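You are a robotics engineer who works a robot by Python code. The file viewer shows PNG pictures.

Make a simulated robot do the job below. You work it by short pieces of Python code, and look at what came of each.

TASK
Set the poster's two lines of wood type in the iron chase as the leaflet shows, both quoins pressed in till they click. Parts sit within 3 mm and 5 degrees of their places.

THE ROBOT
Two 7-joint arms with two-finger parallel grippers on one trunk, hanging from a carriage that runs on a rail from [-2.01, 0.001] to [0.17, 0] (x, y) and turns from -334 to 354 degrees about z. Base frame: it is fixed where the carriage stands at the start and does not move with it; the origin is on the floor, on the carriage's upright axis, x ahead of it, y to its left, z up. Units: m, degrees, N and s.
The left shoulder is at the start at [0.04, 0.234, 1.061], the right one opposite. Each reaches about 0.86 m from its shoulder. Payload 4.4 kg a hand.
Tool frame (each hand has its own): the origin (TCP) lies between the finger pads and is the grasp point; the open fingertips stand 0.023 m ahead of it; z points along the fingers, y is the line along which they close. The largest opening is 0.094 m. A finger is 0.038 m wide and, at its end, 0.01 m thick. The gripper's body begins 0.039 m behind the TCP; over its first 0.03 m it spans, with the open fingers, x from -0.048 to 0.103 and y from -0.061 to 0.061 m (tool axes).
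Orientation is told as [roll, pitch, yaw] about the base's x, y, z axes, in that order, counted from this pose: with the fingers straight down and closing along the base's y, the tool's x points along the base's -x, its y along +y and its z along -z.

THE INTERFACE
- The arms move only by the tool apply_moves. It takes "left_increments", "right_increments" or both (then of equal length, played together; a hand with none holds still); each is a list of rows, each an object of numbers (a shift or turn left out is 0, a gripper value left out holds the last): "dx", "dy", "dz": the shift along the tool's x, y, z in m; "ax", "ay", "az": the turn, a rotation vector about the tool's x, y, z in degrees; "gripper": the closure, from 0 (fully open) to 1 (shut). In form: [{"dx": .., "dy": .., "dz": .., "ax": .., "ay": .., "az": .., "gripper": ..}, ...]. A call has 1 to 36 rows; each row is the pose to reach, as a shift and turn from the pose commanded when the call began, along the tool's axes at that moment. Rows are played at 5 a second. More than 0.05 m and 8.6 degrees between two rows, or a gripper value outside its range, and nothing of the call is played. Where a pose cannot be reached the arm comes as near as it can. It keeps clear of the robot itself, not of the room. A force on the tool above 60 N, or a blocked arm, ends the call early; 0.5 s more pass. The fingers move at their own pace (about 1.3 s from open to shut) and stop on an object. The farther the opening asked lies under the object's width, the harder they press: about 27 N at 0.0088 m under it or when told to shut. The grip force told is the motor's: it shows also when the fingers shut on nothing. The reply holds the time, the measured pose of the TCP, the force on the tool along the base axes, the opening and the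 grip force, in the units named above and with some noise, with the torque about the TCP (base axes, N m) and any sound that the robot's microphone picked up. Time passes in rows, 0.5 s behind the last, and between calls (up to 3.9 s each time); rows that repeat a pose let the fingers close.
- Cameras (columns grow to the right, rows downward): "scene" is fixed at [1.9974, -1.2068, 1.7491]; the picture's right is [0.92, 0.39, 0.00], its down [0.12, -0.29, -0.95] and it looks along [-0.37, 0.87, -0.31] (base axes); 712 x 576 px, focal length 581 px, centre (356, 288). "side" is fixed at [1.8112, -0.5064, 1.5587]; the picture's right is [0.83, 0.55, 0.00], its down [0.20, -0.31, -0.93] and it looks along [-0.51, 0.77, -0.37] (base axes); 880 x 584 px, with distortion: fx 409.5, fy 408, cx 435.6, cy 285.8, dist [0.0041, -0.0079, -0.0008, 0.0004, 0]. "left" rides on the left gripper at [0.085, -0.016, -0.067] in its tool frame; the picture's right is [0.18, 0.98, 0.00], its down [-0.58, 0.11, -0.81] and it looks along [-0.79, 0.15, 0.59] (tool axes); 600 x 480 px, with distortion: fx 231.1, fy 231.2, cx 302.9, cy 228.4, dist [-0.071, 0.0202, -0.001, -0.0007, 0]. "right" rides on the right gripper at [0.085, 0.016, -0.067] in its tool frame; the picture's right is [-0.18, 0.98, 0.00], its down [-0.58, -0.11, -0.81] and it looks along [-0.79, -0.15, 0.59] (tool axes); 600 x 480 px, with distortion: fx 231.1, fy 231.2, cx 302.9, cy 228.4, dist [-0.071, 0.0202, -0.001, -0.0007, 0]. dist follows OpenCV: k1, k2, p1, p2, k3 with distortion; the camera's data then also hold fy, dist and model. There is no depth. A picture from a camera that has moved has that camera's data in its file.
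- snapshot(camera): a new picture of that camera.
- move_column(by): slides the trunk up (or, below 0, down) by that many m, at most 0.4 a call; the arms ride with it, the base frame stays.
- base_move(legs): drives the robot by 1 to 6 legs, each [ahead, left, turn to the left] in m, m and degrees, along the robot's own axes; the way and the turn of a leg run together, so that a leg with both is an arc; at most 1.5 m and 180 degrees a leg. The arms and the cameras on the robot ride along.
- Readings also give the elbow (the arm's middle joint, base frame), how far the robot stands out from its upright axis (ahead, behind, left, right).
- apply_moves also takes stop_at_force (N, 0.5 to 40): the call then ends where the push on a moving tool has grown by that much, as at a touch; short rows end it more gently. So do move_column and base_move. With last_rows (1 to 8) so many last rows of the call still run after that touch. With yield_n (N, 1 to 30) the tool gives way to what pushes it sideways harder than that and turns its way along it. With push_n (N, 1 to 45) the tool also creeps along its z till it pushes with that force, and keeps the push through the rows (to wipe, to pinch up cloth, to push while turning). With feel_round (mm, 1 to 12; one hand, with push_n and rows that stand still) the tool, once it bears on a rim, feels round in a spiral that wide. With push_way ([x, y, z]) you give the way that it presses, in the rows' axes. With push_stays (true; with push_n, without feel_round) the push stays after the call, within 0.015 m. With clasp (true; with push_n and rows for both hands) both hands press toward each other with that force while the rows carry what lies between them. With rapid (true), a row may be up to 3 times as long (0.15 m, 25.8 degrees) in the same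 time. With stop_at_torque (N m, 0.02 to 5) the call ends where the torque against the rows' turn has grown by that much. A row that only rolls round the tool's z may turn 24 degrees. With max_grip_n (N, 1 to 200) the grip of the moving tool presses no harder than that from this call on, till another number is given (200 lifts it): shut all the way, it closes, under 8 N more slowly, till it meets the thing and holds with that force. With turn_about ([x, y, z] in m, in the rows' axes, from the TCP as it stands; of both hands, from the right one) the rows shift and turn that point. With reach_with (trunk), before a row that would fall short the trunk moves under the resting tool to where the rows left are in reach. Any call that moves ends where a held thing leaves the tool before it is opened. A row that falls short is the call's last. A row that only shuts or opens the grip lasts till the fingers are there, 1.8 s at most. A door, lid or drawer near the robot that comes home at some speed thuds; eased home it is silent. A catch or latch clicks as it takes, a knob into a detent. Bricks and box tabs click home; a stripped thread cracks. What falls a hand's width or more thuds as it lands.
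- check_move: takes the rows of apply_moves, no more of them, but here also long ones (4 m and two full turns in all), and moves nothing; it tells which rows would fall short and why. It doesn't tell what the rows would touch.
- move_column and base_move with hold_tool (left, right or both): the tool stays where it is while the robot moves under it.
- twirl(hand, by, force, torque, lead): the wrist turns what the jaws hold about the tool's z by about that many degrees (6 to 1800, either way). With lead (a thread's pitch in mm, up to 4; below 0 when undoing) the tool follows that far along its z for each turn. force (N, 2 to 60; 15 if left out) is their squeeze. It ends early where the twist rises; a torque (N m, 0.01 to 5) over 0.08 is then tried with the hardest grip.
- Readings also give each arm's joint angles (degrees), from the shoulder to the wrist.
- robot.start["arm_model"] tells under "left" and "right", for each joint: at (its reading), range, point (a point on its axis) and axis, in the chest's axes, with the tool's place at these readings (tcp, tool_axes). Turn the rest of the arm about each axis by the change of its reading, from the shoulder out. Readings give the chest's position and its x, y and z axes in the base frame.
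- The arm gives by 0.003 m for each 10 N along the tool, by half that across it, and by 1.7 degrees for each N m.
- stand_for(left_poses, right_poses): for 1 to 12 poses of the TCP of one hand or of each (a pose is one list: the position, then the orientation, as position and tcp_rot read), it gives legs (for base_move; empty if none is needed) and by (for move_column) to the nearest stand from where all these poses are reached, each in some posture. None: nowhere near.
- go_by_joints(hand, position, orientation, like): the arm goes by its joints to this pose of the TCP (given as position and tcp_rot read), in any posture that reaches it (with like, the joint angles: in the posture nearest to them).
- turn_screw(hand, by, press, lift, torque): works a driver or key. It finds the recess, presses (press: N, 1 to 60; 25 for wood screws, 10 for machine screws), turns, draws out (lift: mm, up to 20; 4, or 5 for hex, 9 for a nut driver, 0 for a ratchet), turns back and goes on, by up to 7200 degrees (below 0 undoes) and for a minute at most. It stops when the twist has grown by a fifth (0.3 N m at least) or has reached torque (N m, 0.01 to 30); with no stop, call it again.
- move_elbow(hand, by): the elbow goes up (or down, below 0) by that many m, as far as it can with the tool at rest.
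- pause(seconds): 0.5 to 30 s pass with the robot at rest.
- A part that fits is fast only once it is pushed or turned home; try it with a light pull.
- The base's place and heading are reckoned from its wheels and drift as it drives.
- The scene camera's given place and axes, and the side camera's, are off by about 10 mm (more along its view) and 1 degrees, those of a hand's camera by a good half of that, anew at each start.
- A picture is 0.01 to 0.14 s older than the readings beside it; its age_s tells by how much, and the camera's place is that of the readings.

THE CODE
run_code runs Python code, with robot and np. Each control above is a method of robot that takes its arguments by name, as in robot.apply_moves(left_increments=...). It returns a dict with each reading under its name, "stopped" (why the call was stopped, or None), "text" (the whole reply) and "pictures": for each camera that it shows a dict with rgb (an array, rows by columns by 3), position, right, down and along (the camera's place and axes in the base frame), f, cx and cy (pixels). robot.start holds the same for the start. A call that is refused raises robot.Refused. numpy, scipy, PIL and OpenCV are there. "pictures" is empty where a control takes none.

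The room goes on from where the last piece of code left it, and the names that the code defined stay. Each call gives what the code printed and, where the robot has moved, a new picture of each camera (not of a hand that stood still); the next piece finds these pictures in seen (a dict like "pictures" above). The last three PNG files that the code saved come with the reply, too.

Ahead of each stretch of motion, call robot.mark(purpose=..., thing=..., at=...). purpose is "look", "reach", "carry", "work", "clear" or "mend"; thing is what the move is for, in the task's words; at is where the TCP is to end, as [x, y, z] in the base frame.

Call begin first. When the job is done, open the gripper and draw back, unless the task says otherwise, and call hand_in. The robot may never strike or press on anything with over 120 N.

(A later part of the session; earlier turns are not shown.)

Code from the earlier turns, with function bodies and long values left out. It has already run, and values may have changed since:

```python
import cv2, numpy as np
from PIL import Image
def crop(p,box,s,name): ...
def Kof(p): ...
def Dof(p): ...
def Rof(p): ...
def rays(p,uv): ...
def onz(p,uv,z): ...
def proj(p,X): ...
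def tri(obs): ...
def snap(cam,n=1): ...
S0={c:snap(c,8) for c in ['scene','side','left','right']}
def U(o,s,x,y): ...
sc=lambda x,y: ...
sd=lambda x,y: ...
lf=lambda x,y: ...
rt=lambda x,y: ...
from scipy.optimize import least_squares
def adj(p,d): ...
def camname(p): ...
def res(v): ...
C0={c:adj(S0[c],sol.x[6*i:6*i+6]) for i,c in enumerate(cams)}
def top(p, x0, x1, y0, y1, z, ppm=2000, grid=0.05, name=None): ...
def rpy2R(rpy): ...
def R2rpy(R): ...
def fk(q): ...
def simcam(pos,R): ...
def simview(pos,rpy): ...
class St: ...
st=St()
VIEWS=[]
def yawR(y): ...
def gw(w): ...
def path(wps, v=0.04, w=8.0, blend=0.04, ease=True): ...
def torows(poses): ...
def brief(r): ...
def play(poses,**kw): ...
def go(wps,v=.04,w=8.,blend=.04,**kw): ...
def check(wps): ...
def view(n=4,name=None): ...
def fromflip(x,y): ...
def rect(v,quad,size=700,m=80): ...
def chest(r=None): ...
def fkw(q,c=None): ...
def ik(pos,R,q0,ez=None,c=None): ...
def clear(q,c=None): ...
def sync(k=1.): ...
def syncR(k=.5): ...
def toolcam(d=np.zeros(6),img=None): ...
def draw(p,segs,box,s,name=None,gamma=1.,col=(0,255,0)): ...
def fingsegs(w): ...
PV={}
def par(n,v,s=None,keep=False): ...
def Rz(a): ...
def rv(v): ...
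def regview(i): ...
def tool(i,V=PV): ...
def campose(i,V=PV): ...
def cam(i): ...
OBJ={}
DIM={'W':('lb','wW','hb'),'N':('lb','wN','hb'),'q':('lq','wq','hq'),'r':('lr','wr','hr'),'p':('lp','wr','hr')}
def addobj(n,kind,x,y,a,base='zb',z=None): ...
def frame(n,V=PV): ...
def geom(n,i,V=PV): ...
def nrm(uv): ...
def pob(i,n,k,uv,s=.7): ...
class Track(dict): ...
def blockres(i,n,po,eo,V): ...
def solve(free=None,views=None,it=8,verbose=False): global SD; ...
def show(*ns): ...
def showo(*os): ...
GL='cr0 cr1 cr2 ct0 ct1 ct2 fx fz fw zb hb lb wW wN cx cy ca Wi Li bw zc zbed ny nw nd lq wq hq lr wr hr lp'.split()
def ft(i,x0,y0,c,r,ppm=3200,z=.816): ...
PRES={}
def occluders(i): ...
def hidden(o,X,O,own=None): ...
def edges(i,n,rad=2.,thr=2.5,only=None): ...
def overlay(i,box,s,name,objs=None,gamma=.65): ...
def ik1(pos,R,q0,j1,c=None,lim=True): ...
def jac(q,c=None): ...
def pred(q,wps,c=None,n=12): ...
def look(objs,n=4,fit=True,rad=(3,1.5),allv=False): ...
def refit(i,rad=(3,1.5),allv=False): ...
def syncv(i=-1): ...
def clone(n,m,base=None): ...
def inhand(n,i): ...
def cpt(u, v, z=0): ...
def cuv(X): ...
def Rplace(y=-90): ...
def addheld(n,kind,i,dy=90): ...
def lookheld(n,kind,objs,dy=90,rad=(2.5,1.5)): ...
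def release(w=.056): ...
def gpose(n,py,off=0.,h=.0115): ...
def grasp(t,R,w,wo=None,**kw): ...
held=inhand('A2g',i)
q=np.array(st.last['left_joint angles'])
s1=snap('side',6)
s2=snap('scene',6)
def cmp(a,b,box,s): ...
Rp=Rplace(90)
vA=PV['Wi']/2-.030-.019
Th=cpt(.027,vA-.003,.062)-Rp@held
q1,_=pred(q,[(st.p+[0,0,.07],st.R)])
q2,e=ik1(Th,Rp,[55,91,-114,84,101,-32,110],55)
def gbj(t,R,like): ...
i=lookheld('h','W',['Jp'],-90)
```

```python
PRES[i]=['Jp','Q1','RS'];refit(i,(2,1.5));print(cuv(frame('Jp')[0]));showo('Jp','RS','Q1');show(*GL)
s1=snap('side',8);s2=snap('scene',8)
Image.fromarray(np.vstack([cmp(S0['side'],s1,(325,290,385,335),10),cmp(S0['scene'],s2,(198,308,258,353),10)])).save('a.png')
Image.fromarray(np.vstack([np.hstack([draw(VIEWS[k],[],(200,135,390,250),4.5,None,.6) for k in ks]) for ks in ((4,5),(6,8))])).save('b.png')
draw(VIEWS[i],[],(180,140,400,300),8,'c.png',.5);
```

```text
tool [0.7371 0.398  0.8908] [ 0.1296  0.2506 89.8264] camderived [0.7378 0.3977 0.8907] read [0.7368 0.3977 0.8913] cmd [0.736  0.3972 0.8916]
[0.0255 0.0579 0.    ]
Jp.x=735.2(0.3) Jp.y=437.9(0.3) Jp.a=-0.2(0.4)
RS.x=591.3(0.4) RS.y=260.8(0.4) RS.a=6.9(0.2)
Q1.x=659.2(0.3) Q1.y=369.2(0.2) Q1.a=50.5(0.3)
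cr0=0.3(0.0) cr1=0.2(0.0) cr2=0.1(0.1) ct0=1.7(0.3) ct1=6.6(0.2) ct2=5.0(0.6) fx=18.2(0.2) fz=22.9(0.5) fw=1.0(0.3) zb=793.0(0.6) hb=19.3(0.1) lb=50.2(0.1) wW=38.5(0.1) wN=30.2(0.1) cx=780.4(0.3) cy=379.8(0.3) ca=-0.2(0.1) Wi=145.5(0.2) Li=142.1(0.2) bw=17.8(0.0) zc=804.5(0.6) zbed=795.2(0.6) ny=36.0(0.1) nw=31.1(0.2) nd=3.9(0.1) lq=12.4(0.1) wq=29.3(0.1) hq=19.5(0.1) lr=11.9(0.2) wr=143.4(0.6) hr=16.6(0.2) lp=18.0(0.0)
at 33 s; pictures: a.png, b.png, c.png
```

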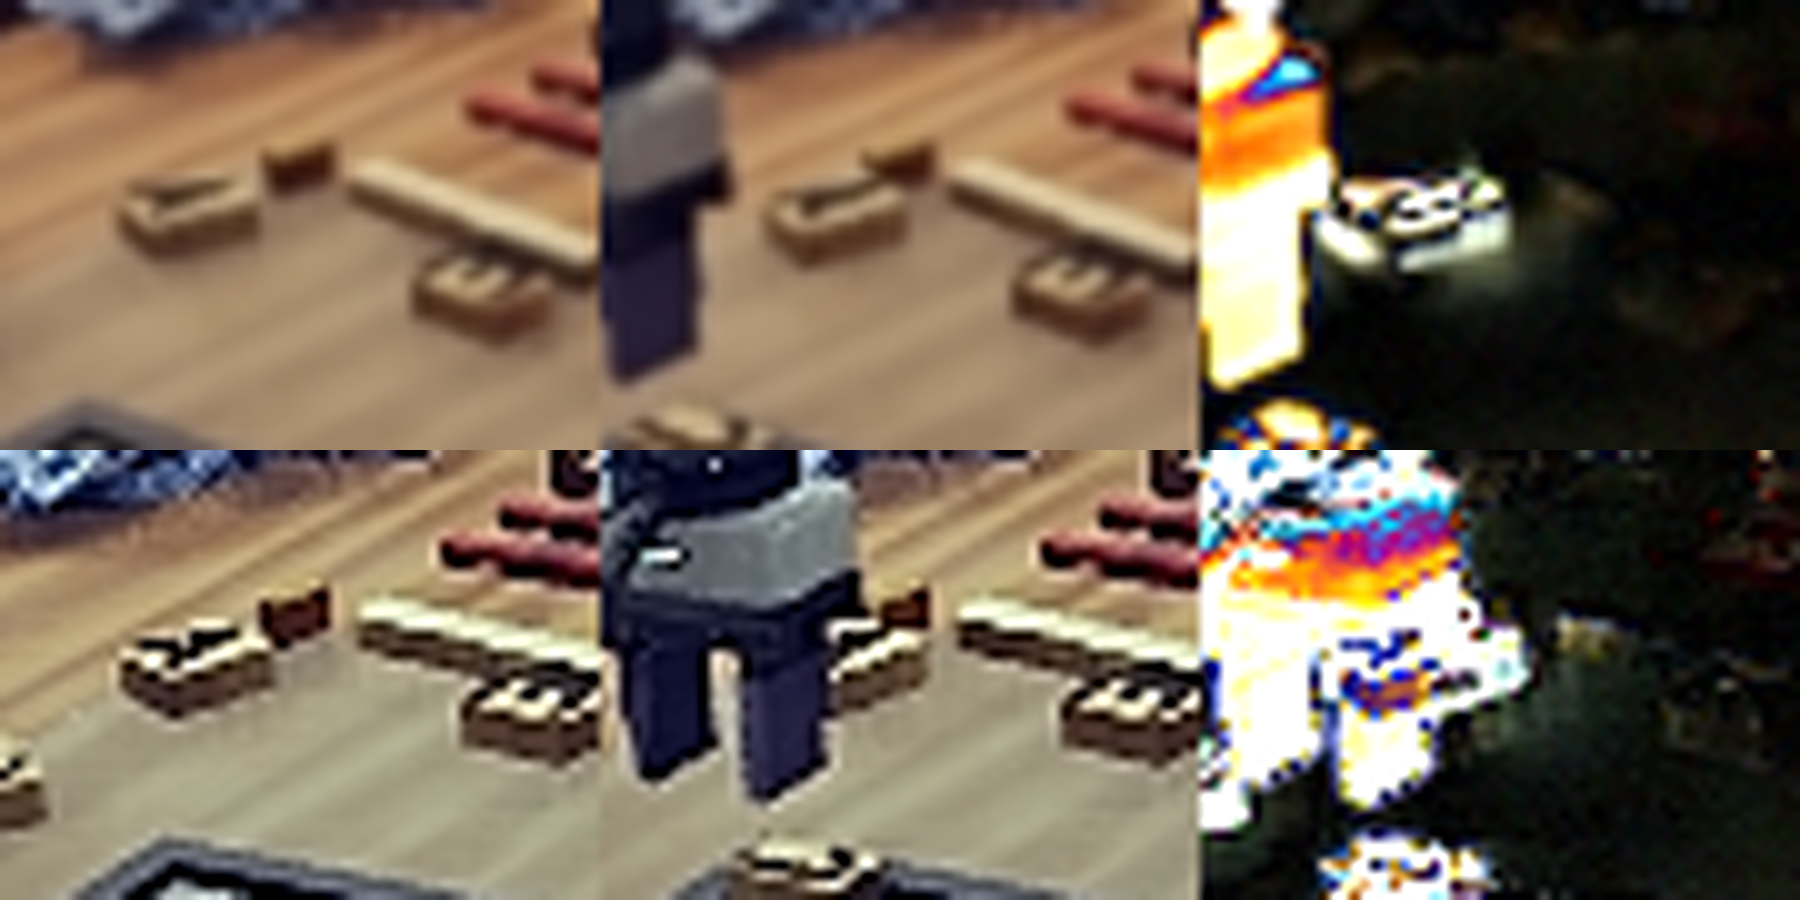

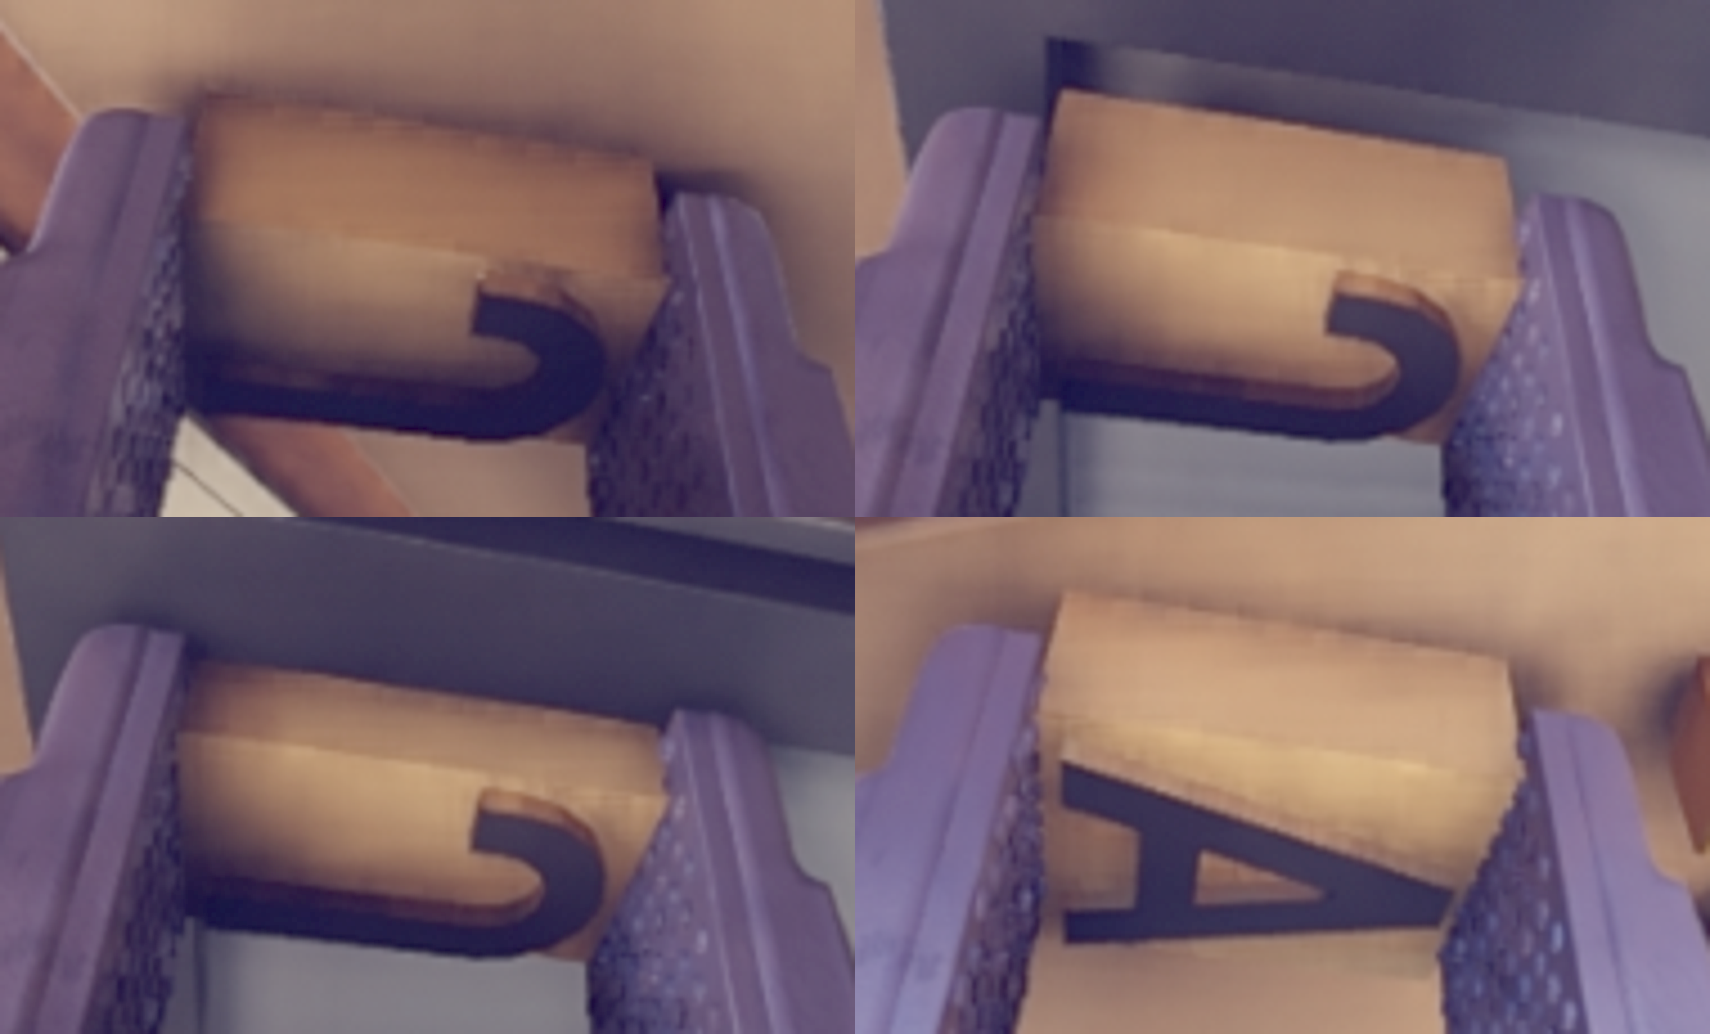

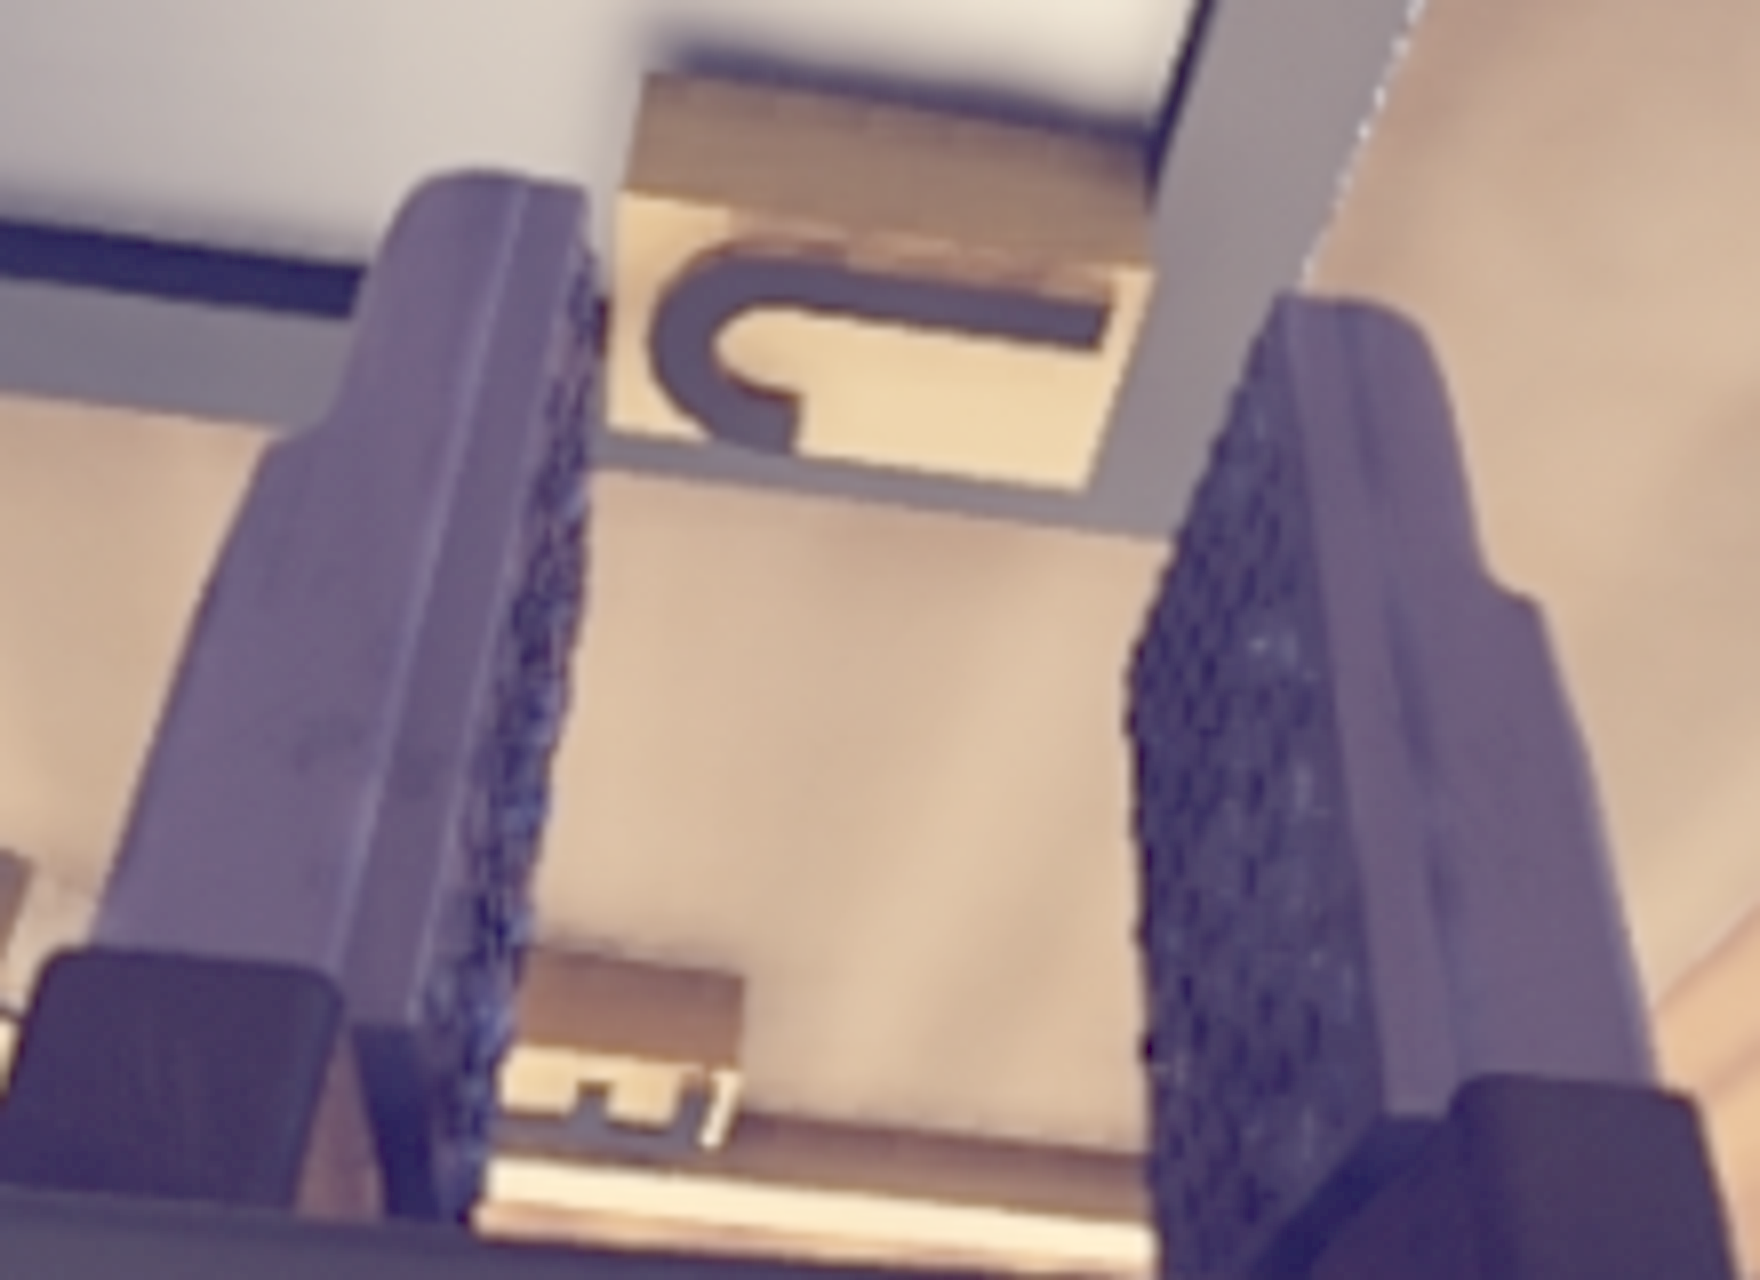

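```python
def topc(n): c,R,d=frame(n);return c+[0,0,d[2]+.001]
G=geom('chase',0)
known=[(G[8],sc(556,395),sd(603,415)),(G[9],sc(768,258),sd(865,280)),(G[10],sc(1042,315),sd(1100,368)),(G[11],sc(845,458),sd(848,518)),
(topc('B'),sc(570,462),sd(572,505)),(topc('I'),sc(507,412),sd(542,437)),(topc('V'),sc(316,530),sd(300,555)),(topc('J'),sc(642,205),sd(770,208)),(topc('A2'),sc(790,124),sd(938,137)),(topc('Q2'),sc(858,84),sd(1014,99))]
CF={}
for k,c in ((1,'scene'),(2,'side')):
    f=lambda d:np.r_[np.concatenate([proj(adj(S0[c],d),e[0])[0]-e[k][1] for e in known])/.4,d[:3]/.015,d[3:]/.01]
    s=least_squares(f,np.zeros(6));CF[c]=adj(S0[c],s.x);print(c,np.abs(s.fun[:-6]).max()*.4)
ims=[top(p,.78,.93,.57,.74,.813,3400) for p in (CF['side'],CF['scene'],cam(7))]+[top(p,.78,.93,.57,.74,.813,3400) for p in (cam(9),C0['left'])]
sn=dict(CF['side']);sn['rgb']=s1['rgb'];ims.append(top(sn,.55,.70,.55,.72,.813,3400))
h=min(a.shape[0] for a in ims);w=min(a.shape[1] for a in ims);ims=[a[:h,:w] for a in ims]
Image.fromarray(np.vstack([np.hstack(ims[:3]),np.hstack(ims[3:])])).save('a.png')
cp,cR=chest()
for zt in (1.22,1.18):
    c=(np.array([cp[0],cp[1],zt]),cR)
    for n,p,y in [('A2',[.62,.62,.826],-10),('Q2',[.606,.681,.826],-12),('PS',[.707,.684,.826],0),('RS',[.592,.261,.826],-83),('V',[.69,.117,.826],19),('ch',[.78,.38,.828],-90)]:
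        for j1 in (40,70):
            qq,e=ik1(np.array(p),yawR(y),[55,96,-110,85,100,-35,y],j1,c);print(zt,n,np.round(qq),round(e,1),clear(qq,c))
```

```text
scene 0.4915807372791505
side 0.44128676690536395
1.22 A2 [  40.  106. -119.   79.  153.  -26.  -48.] 0.0 [0.1816 0.1823 0.1081]
1.22 A2 [  70.  113. -131.   79.  121.  -36.  -28.] 0.0 [0.1797 0.155  0.1081]
1.22 Q2 [  40.  101. -131.   65.  180.  -33.  -74.] 0.0 [0.1769 0.1857 0.1438]
1.22 Q2 [  70.  109. -141.   65.  145.  -37.  -53.] 0.0 [0.1755 0.1586 0.1438]
1.22 PS [  40.   89. -129.   42.  179.  -48.  -54.] 0.0 [0.158  0.2123 0.212 ]
1.22 PS [  70.   88. -163.   42.  184.  -48.  -56.] 0.0 [0.1582 0.216  0.212 ]
1.22 RS [ 40.  96. -95. 129.  51. -47.   1.] 0.0 [0.1715 0.1371 0.0555]
1.22 RS [  70.   97. -123.  129.   52.  -50.   -2.] 0.0 [0.1672 0.1371 0.0555]
1.22 V [ 40.  74. -73. 116.  63. -68.  99.] 0.0 [0.1403 0.2174 0.1403]
1.22 V [  70.   74. -109.  116.   66.  -59.  104.] 0.0 [0.1559 0.2179 0.1403]
1.22 ch [ 40.  93. -84.  89.  94. -46. -60.] 0.0 [0.168  0.2357 0.2366]
1.22 ch [  70.   93. -112.   89.   92.  -48.  -60.] 0.0 [0.1658 0.2273 0.2366]
1.18 A2 [  40.  112. -114.   83.  143.  -30.  -41.] 0.0 [0.146  0.1765 0.1081]
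1.18 A2 [  70.  119. -123.   83.  112.  -43.  -24.] 0.0 [0.1459 0.1292 0.1081]
1.18 Q2 [  40.  108. -123.   70.  166.  -35.  -65.] 0.0 [0.1448 0.1744 0.1438]
1.18 Q2 [  70.  116. -129.   70.  128.  -43.  -44.] 0.0 [0.144  0.1313 0.1438]
1.18 PS [  40.   97. -117.   49.  162.  -48.  -46.] 0.0 [0.1312 0.1969 0.212 ]
1.18 PS [  70.  100. -134.   49.  145.  -51.  -39.] 0.0 [0.128  0.1743 0.212 ]
1.18 RS [ 40. 101. -90. 134.  57. -50.  -3.] 0.0 [0.1387 0.1371 0.0555]
1.18 RS [  70.  103. -116.  134.   58.  -56.   -7.] 0.0 [0.1321 0.1371 0.0555]
1.18 V [ 40.  76. -68. 120.  67. -72.  99.] 0.0 [0.1067 0.2121 0.1403]
1.18 V [  70.   77. -102.  120.   69.  -65.  102.] 0.0 [0.1187 0.2179 0.1403]
1.18 ch [ 40.  97. -80.  93.  95. -50. -60.] 0.0 [0.1343 0.2144 0.2366]
1.18 ch [  70.   97. -105.   93.   91.  -55.  -60.] 0.0 [0.1294 0.195  0.2366]
at 33 s; pictures: a.png
```

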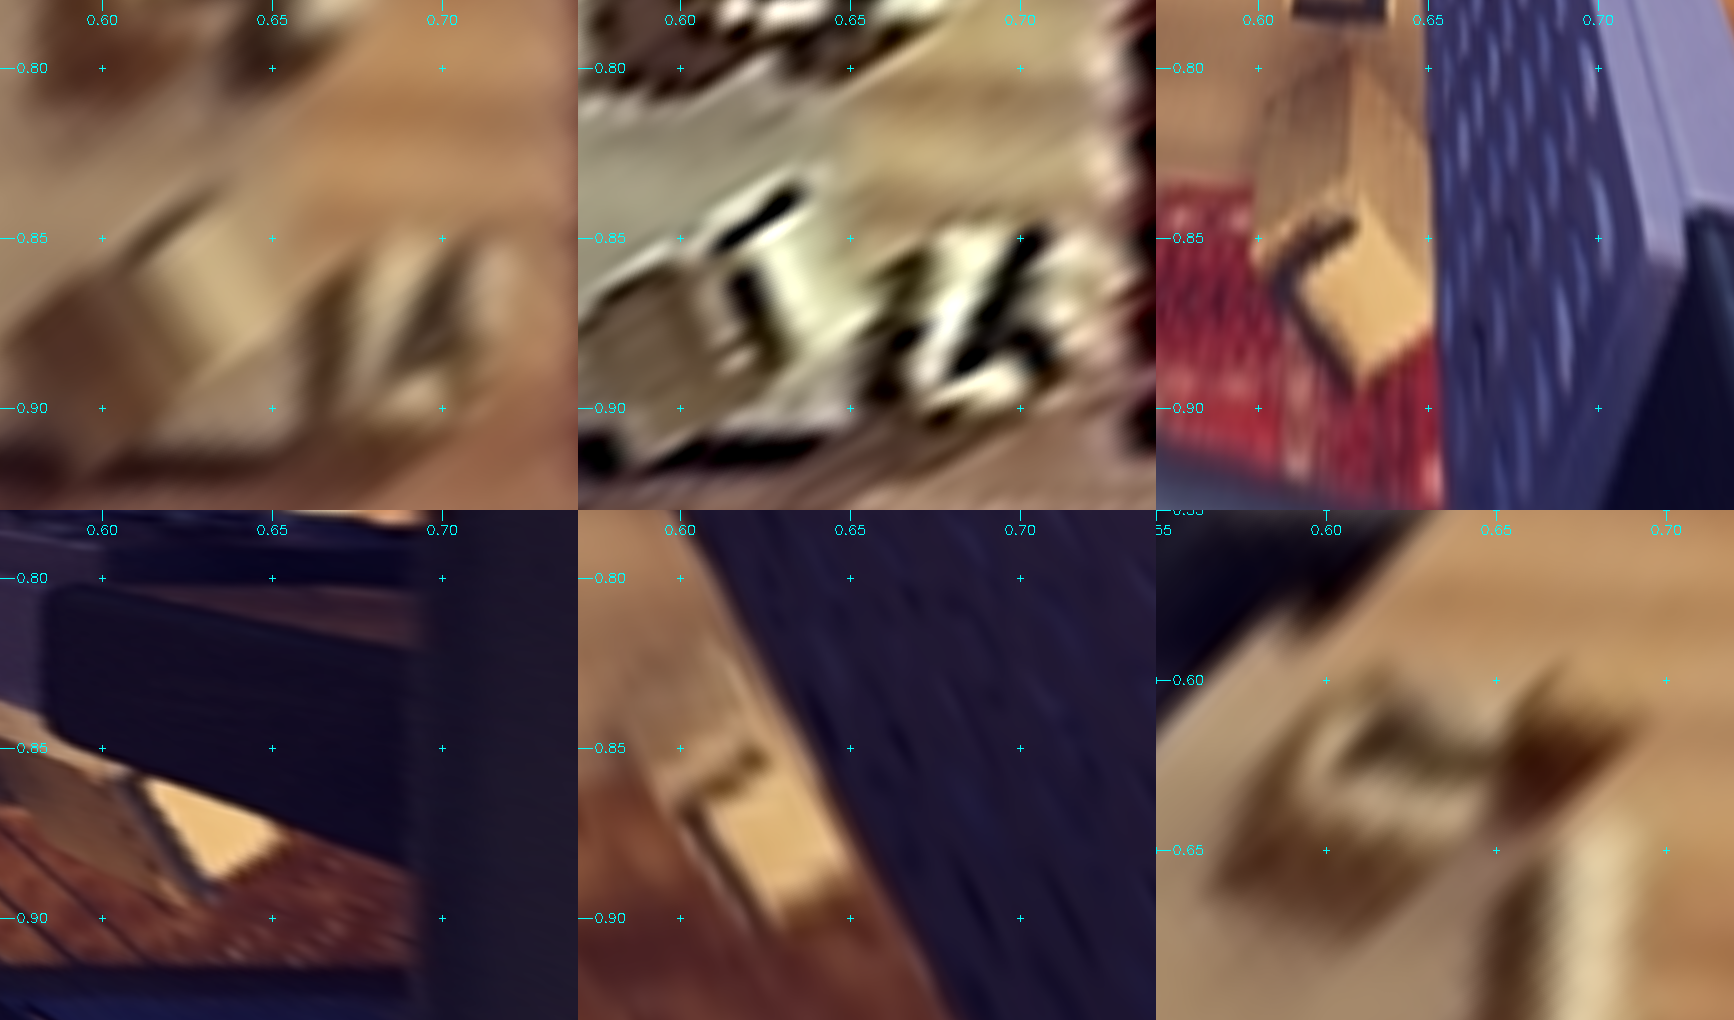

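```python
q=np.array(st.last['left_joint angles'])
T=np.array([.62,.62,.995])
qq,mc=pred(q,[(T,yawR(-12))]);print(qq,mc)
c=(np.array([cp[0],cp[1],1.20]),cR)
seq=[('A2',[.62,.62,.826],-12),('c',[.735,.40,.83],90),('V',[.69,.117,.826],19.5),('c',[.735,.36,.83],-90),('A1',[.839,.152,.826],-150),('c',[.735,.32,.83],-90),('RS',[.592,.261,.826],-83),('c',[.77,.38,.83],-90)]
for n,p,y in seq:
    qq,mc=pred(qq,[(p,yawR(y))],c);print(n,qq,mc)
```

```text
[  67.1  123.9 -113.7   86.8  109.6  -49.2  -24.2] [0.2541 0.2362 0.1844]
A2 [  74.4  117.7 -127.4   80.9  111.6  -41.9  -25.9] [0.1618 0.1332 0.1081]
c [ 54.2 100.8 -98.8  98.2  90.8 -45.6 121.6] [0.1558 0.1436 0.1069]
V [ 58.6  75.9 -92.3 117.7  66.4 -65.3 101.9] [0.1326 0.2133 0.1403]
c [ 55.6  98.7 -97.8 102.1  85.7 -48.1 -50.2] [0.1348 0.214  0.1431]
A1 [ 63.9  70.7 -90.7  88.   81.7 -64.5 -95.6] [0.133  0.2162 0.1998]
c [ 55.7  96.  -95.9 105.3  81.7 -50.6 -42.8] [0.1339 0.2171 0.1907]
RS [  51.7   98.9 -103.4  131.7   54.3  -49.9   -2.4] [0.1514 0.1371 0.0555]
c [ 55.2  96.3 -95.9  93.4  91.8 -49.4 -58.6] [0.151  0.1504 0.0687]
at 33 s; pictures: none, as the robot has not moved
```

```python
class Lost(Exception): pass
_play=play
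def play(poses,**kw):
    r=_play(poses,**kw)
    if r['stopped'] and 'force on the tool changed' not in r['stopped']: raise Lost(r['stopped'])
    return r
syncv()
robot.mark(purpose='mend',thing='wood type A',at=[.62,.62,.826])
r=go([(T,yawR(-12),gw(.066))])
i0=look(['Q2','Q1','Jp'],fit=False)
r=robot.move_column(by=-.10);st.last=r;st.p=st.p-[0,0,.1];brief(r)
i=look(['Q2','Q1'],fit=False)
top(cam(i0),.55,.92,.45,.8,.812,3200,name='a.png');top(cam(i),.55,.92,.45,.8,.812,3200,name='b.png');
```

```text
t 36.2 pos [0.6192, 0.6175, 0.9963] rot [0.3, -0.1, -12.0] F [0.6, -0.5, -0.3] T [0.02, 0.0, -0.01] w 0.0654 0.1
   q [65.4, 124.0, -113.2, 87.4, 110.5, -48.1, -24.2] elbow [0.3789, 0.5338, 1.3659] chest [0.1665, 0.0009, 1.3012] stopped None
   >> left joints allow a turn about the tool's z of: [150.0, -230.0]
   cmd [0.62  0.62  0.995] [  0.   0. -12.]
view 10
t 38.0 pos [0.6185, 0.6184, 0.8978] rot [0.4, -0.1, -11.9] F [0.4, 0.2, -0.3] T [0.03, -0.01, 0.0] w 0.0654 0.0
   q [66.3, 124.1, -113.4, 87.3, 109.6, -48.6, -23.8] elbow [0.3774, 0.5384, 1.266] chest [0.1646, -0.0001, 1.2031] stopped None
view 11
at 38 s; pictures: scene, right, left, side, a.png, b.png
```

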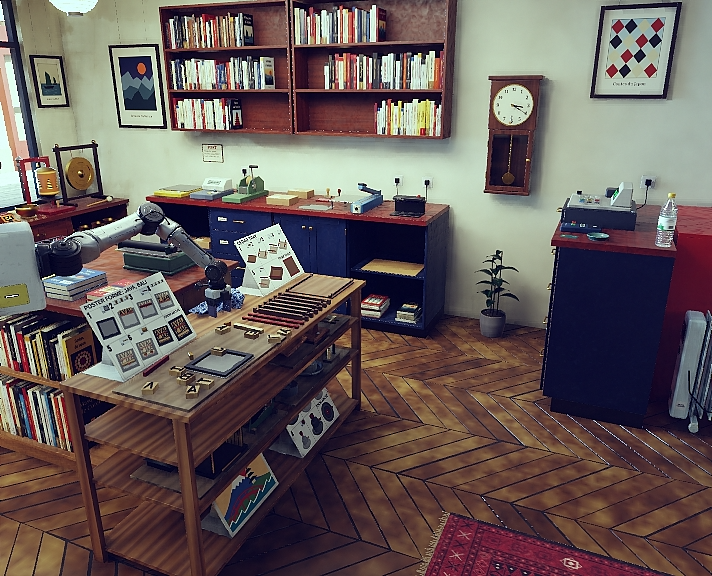

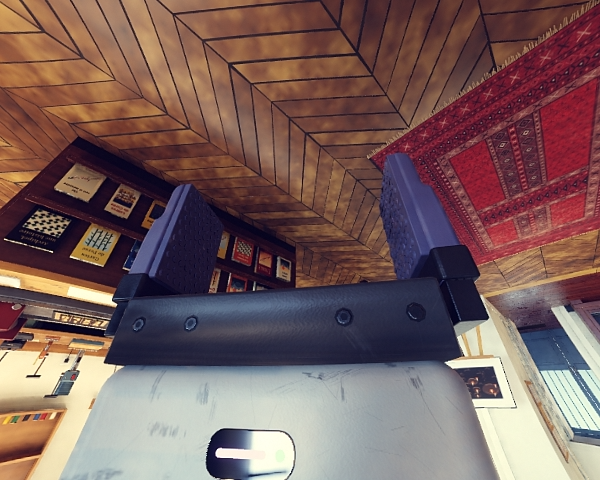

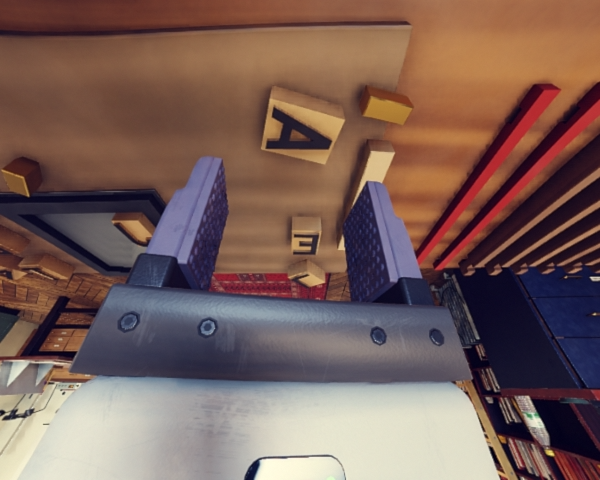

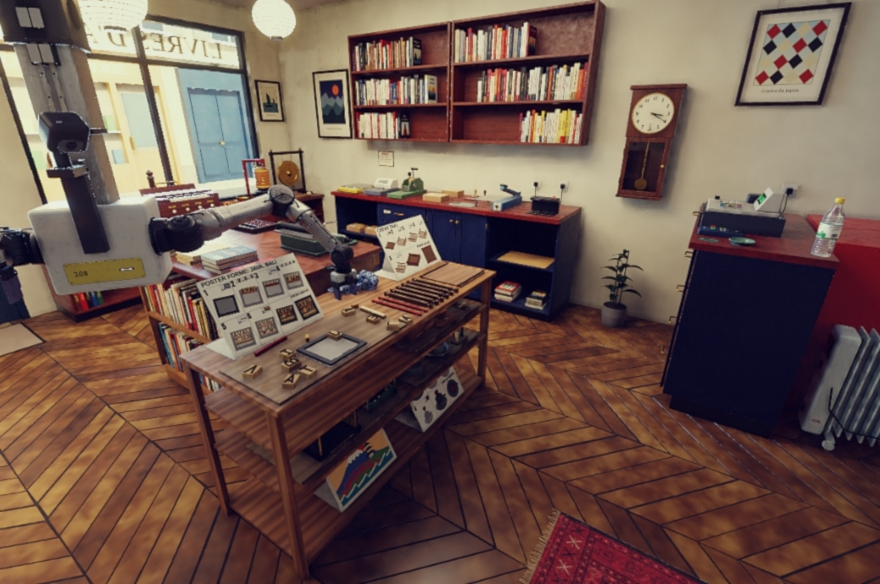

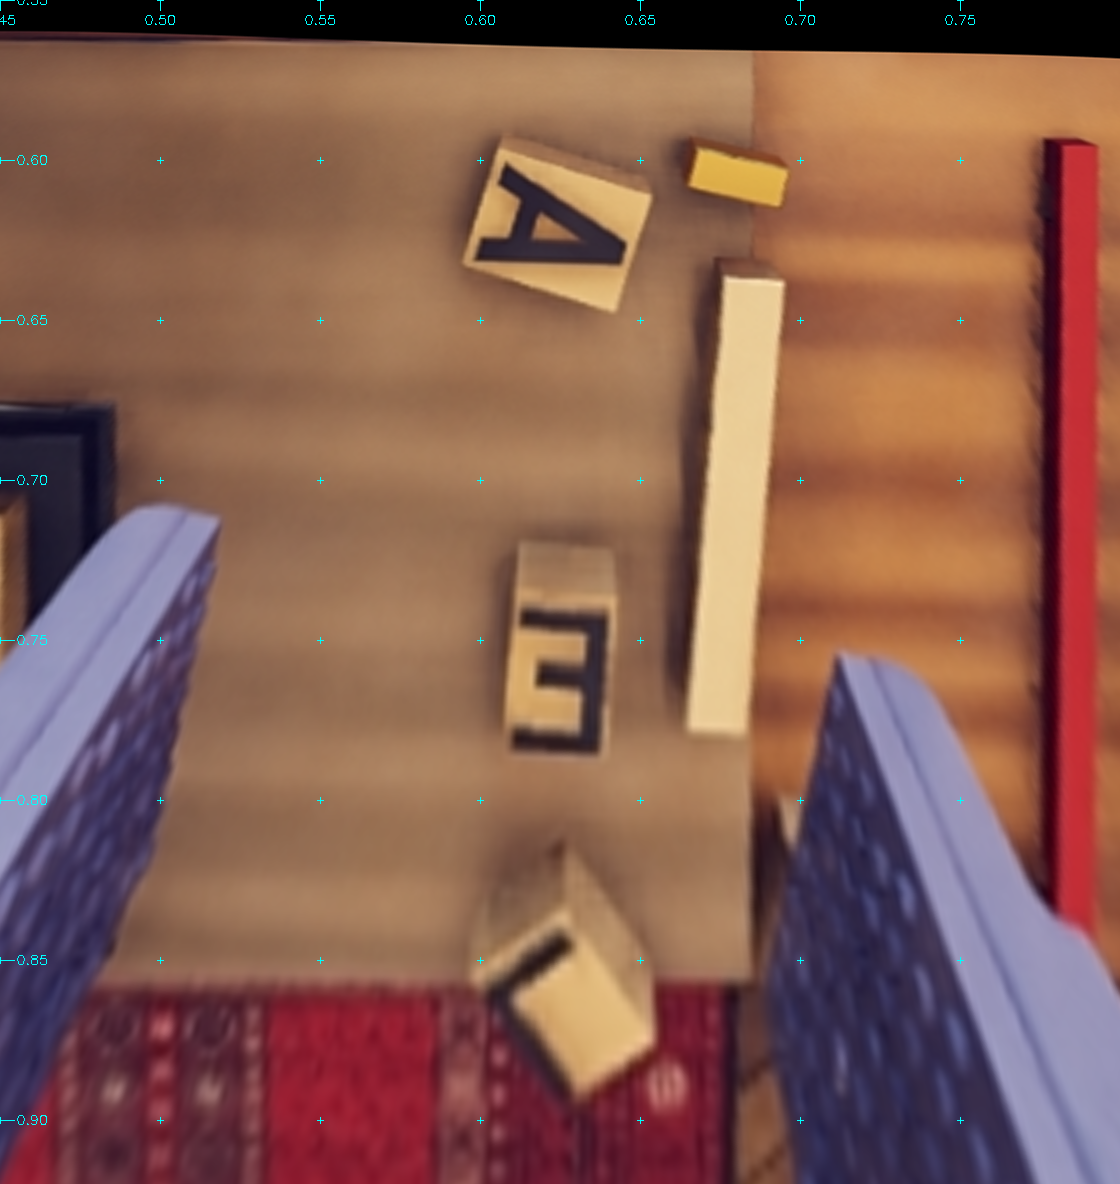

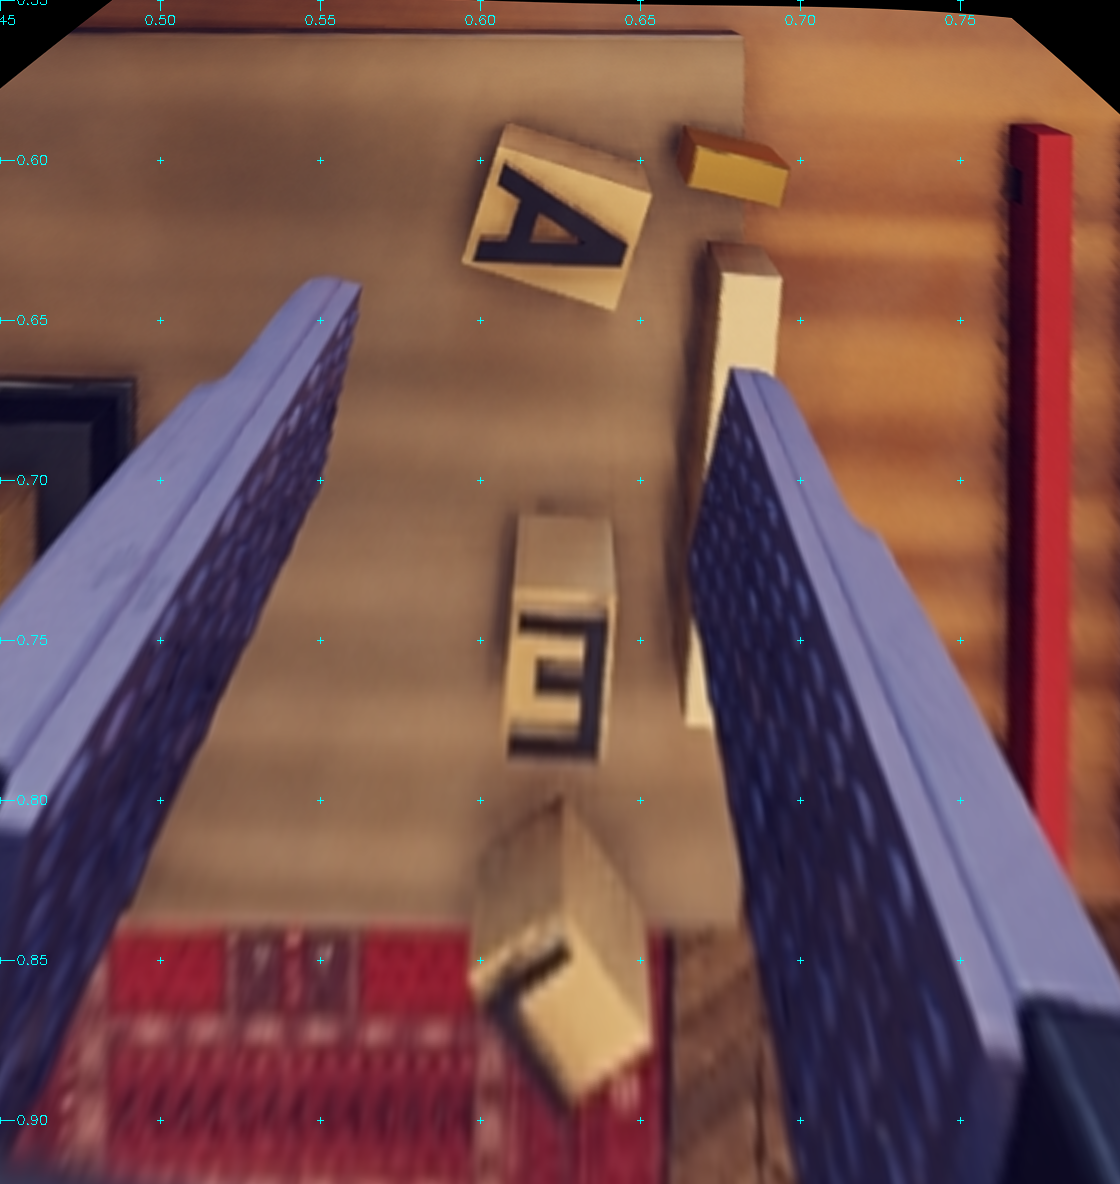

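```python
addobj('A2b','W',.622,.624,-107);addobj('PS','p',.708,.6795,85.5);addobj('L','W',.864,.627,-145);addobj('E','N',.76,.624,-3)
par('hp',.017,.003);DIM['p']=('lp','wr','hp');par('wE',.034,.003);DIM['E']=('lb','wE','hb');OBJ['E']=('E','zb');par('wL',.038,.002);DIM['L']=('lb','wL','hb');OBJ['L']=('L','zb')
PRES[i0]=['A2b','Q2','PS','L','E','Q1','Jp'];PRES[i]=list(PRES[i0])
for r_ in (2.5,1.5):
    for k in (i0,i):
        for o in PRES[k]+['chase']: edges(k,o,r_)
    solve(it=5)
showo('A2b','Q2','PS','L');show('lp','hp','wr','wE','wL','wW');print(tool(i)[0],VIEWS[i]['tc'])
c,Rb,d=frame('A2b');print((geom('Q2',i)[:4]-c)@Rb)
overlay(i,(0,60,450,300),4,'a.png');overlay(i0,(60,0,450,220),4.5,'b.png');
```

```text
A2b.x=622.0(0.3) A2b.y=623.9(0.2) A2b.a=-107.4(0.2)
Q2.x=605.7(0.3) Q2.y=680.9(0.3) Q2.a=-12.4(0.3)
PS.x=710.2(0.5) PS.y=680.8(0.3) PS.a=85.5(0.2)
L.x=866.8(0.6) L.y=627.0(0.5) L.a=-143.6(0.8)
lp=18.9(0.2) hp=16.0(0.4) wr=143.6(0.5) wE=30.7(0.2) wL=36.1(0.6) wW=38.3(0.1)
[0.6189 0.6194 0.8976] [0.6183 0.6194 0.8974]
[[-0.0343 -0.0375  0.0193]
 [-0.0636 -0.0401  0.0193]
 [-0.0647 -0.0277  0.0193]
 [-0.0354 -0.0251  0.0193]]
at 38 s; pictures: a.png, b.png
```

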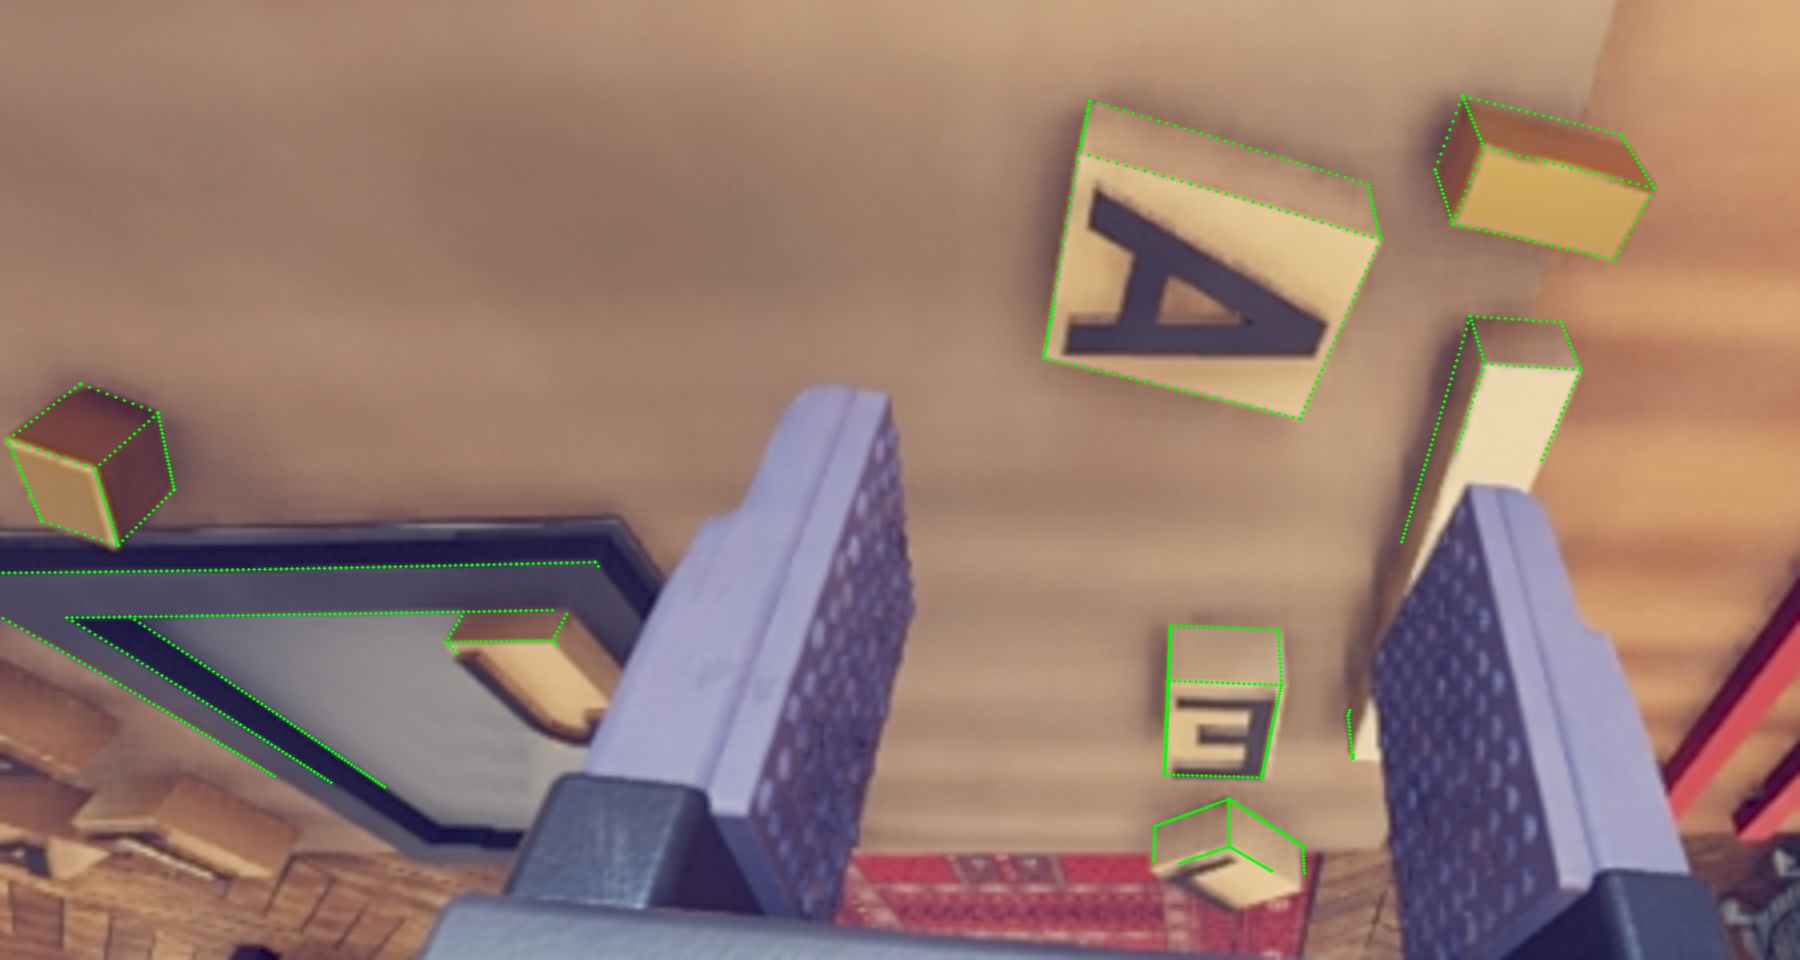

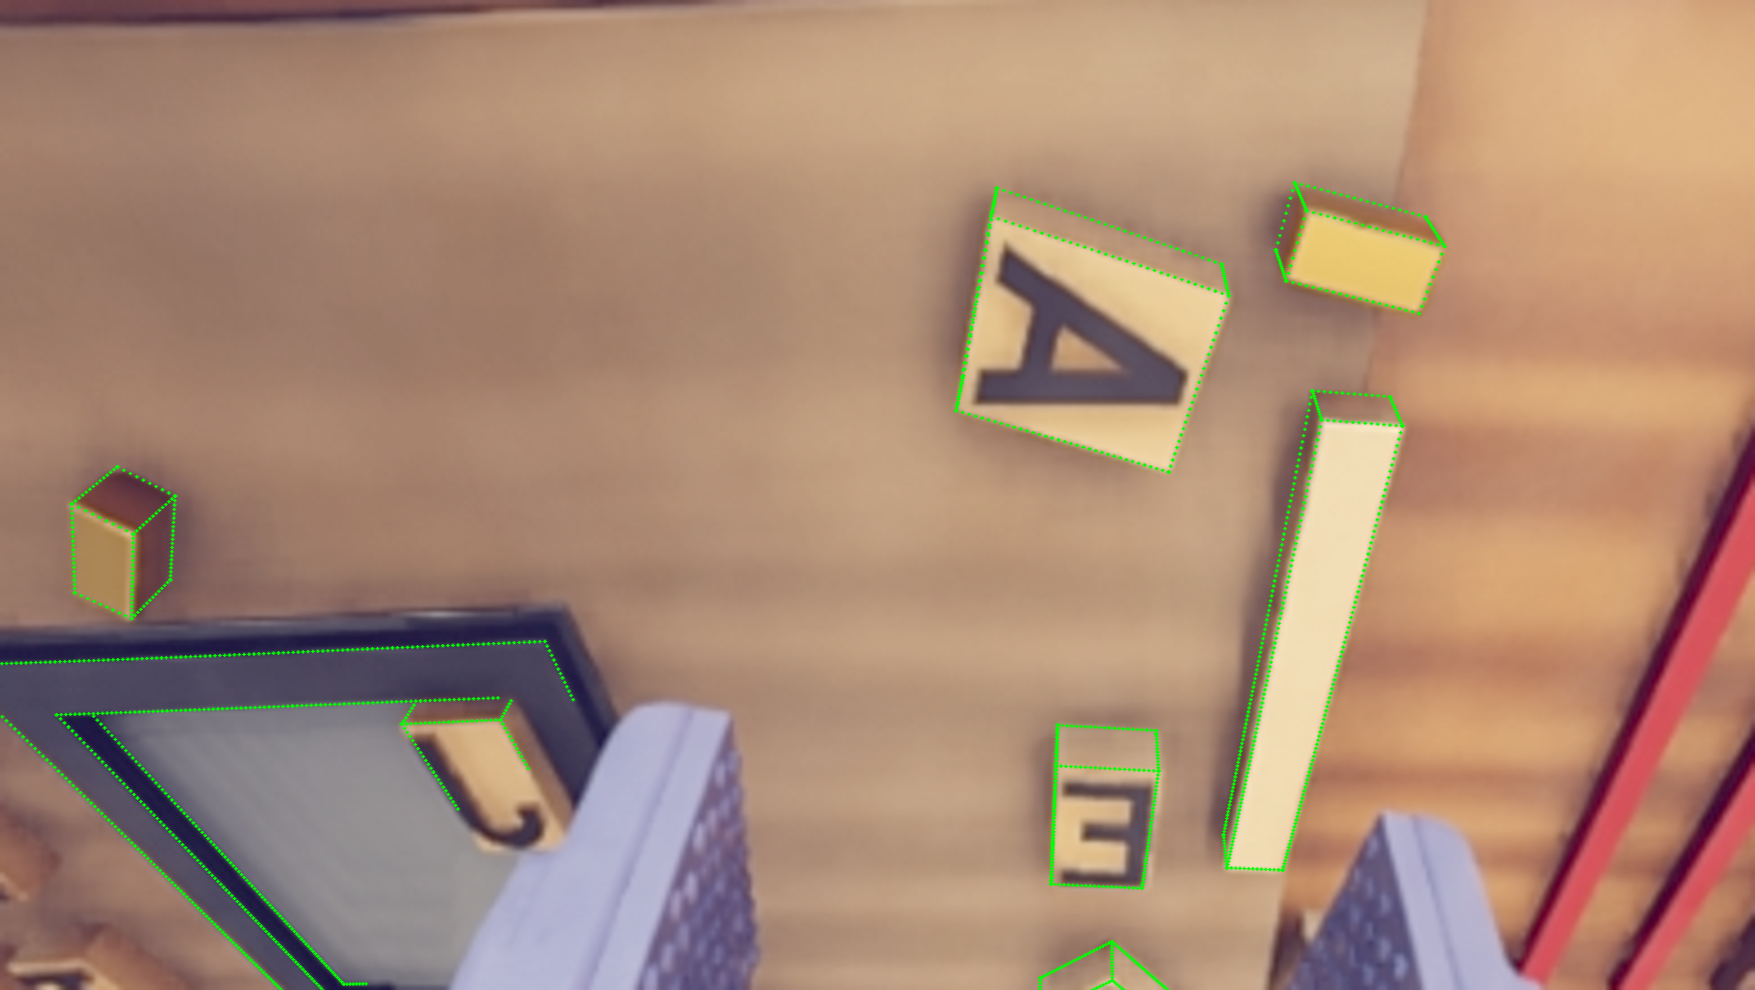

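```python
def grasp(t,R,w,wo=None,**kw):
    g=None if wo is None else gw(wo)
    ps=path([(t-R[:,2]*.022 if st.p[2]-t[2]>.035 else (t+st.p)/2,R,g),(t,R,None)],v=.016,blend=.012)
    if g is not None: ps=[(a,b,g) for a,b,_ in ps]
    ps.append((t,R,gw(max(0,w-.02))))
    return play(ps,**kw)
syncv();t,R=gpose('A2b',90,-.002,.0095)
r=grasp(t,R,.05,.058)
clone('A2b','A2h');i=look(['A2h','Q2','Q1','PS']);showo('A2b','A2h','Q2');held=inhand('A2h',i)
overlay(i,(60,90,540,320),3,'a.png');
```

```text
t 40.3 pos [0.6211, 0.6236, 0.8235] rot [0.2, -0.2, -17.6] F [-0.1, 0.0, 0.1] T [-0.02, 0.02, 0.01] w 0.0489 27.1
   q [75.8, 117.4, -128.7, 79.5, 112.1, -41.9, -32.7] elbow [0.4091, 0.5362, 1.2196] chest [0.1645, -0.0001, 1.2031] stopped None
   >> left joints allow a turn about the tool's z of: [140.0, -230.0]
   cmd [0.6201 0.6245 0.8253] [  0.       0.     -17.4387]
view 12
tool [0.6206 0.6243 0.8239] [  0.0346  -0.0761 -17.7293] camderived [0.6211 0.6244 0.8244] read [0.6211 0.6236 0.8235] cmd [0.6201 0.6245 0.8253]
A2b.x=622.1(0.3) A2b.y=623.9(0.2) A2b.a=-107.5(0.2)
A2h.x=622.0(9.2) A2h.y=623.9(28.5) A2h.a=-107.9(0.4)
Q2.x=605.9(0.3) Q2.y=681.0(0.3) Q2.a=-12.2(0.2)
in hand [-0.0013  0.      0.031 ] -90.19151901116709
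at 40 s; pictures: scene, left, side, a.png
```

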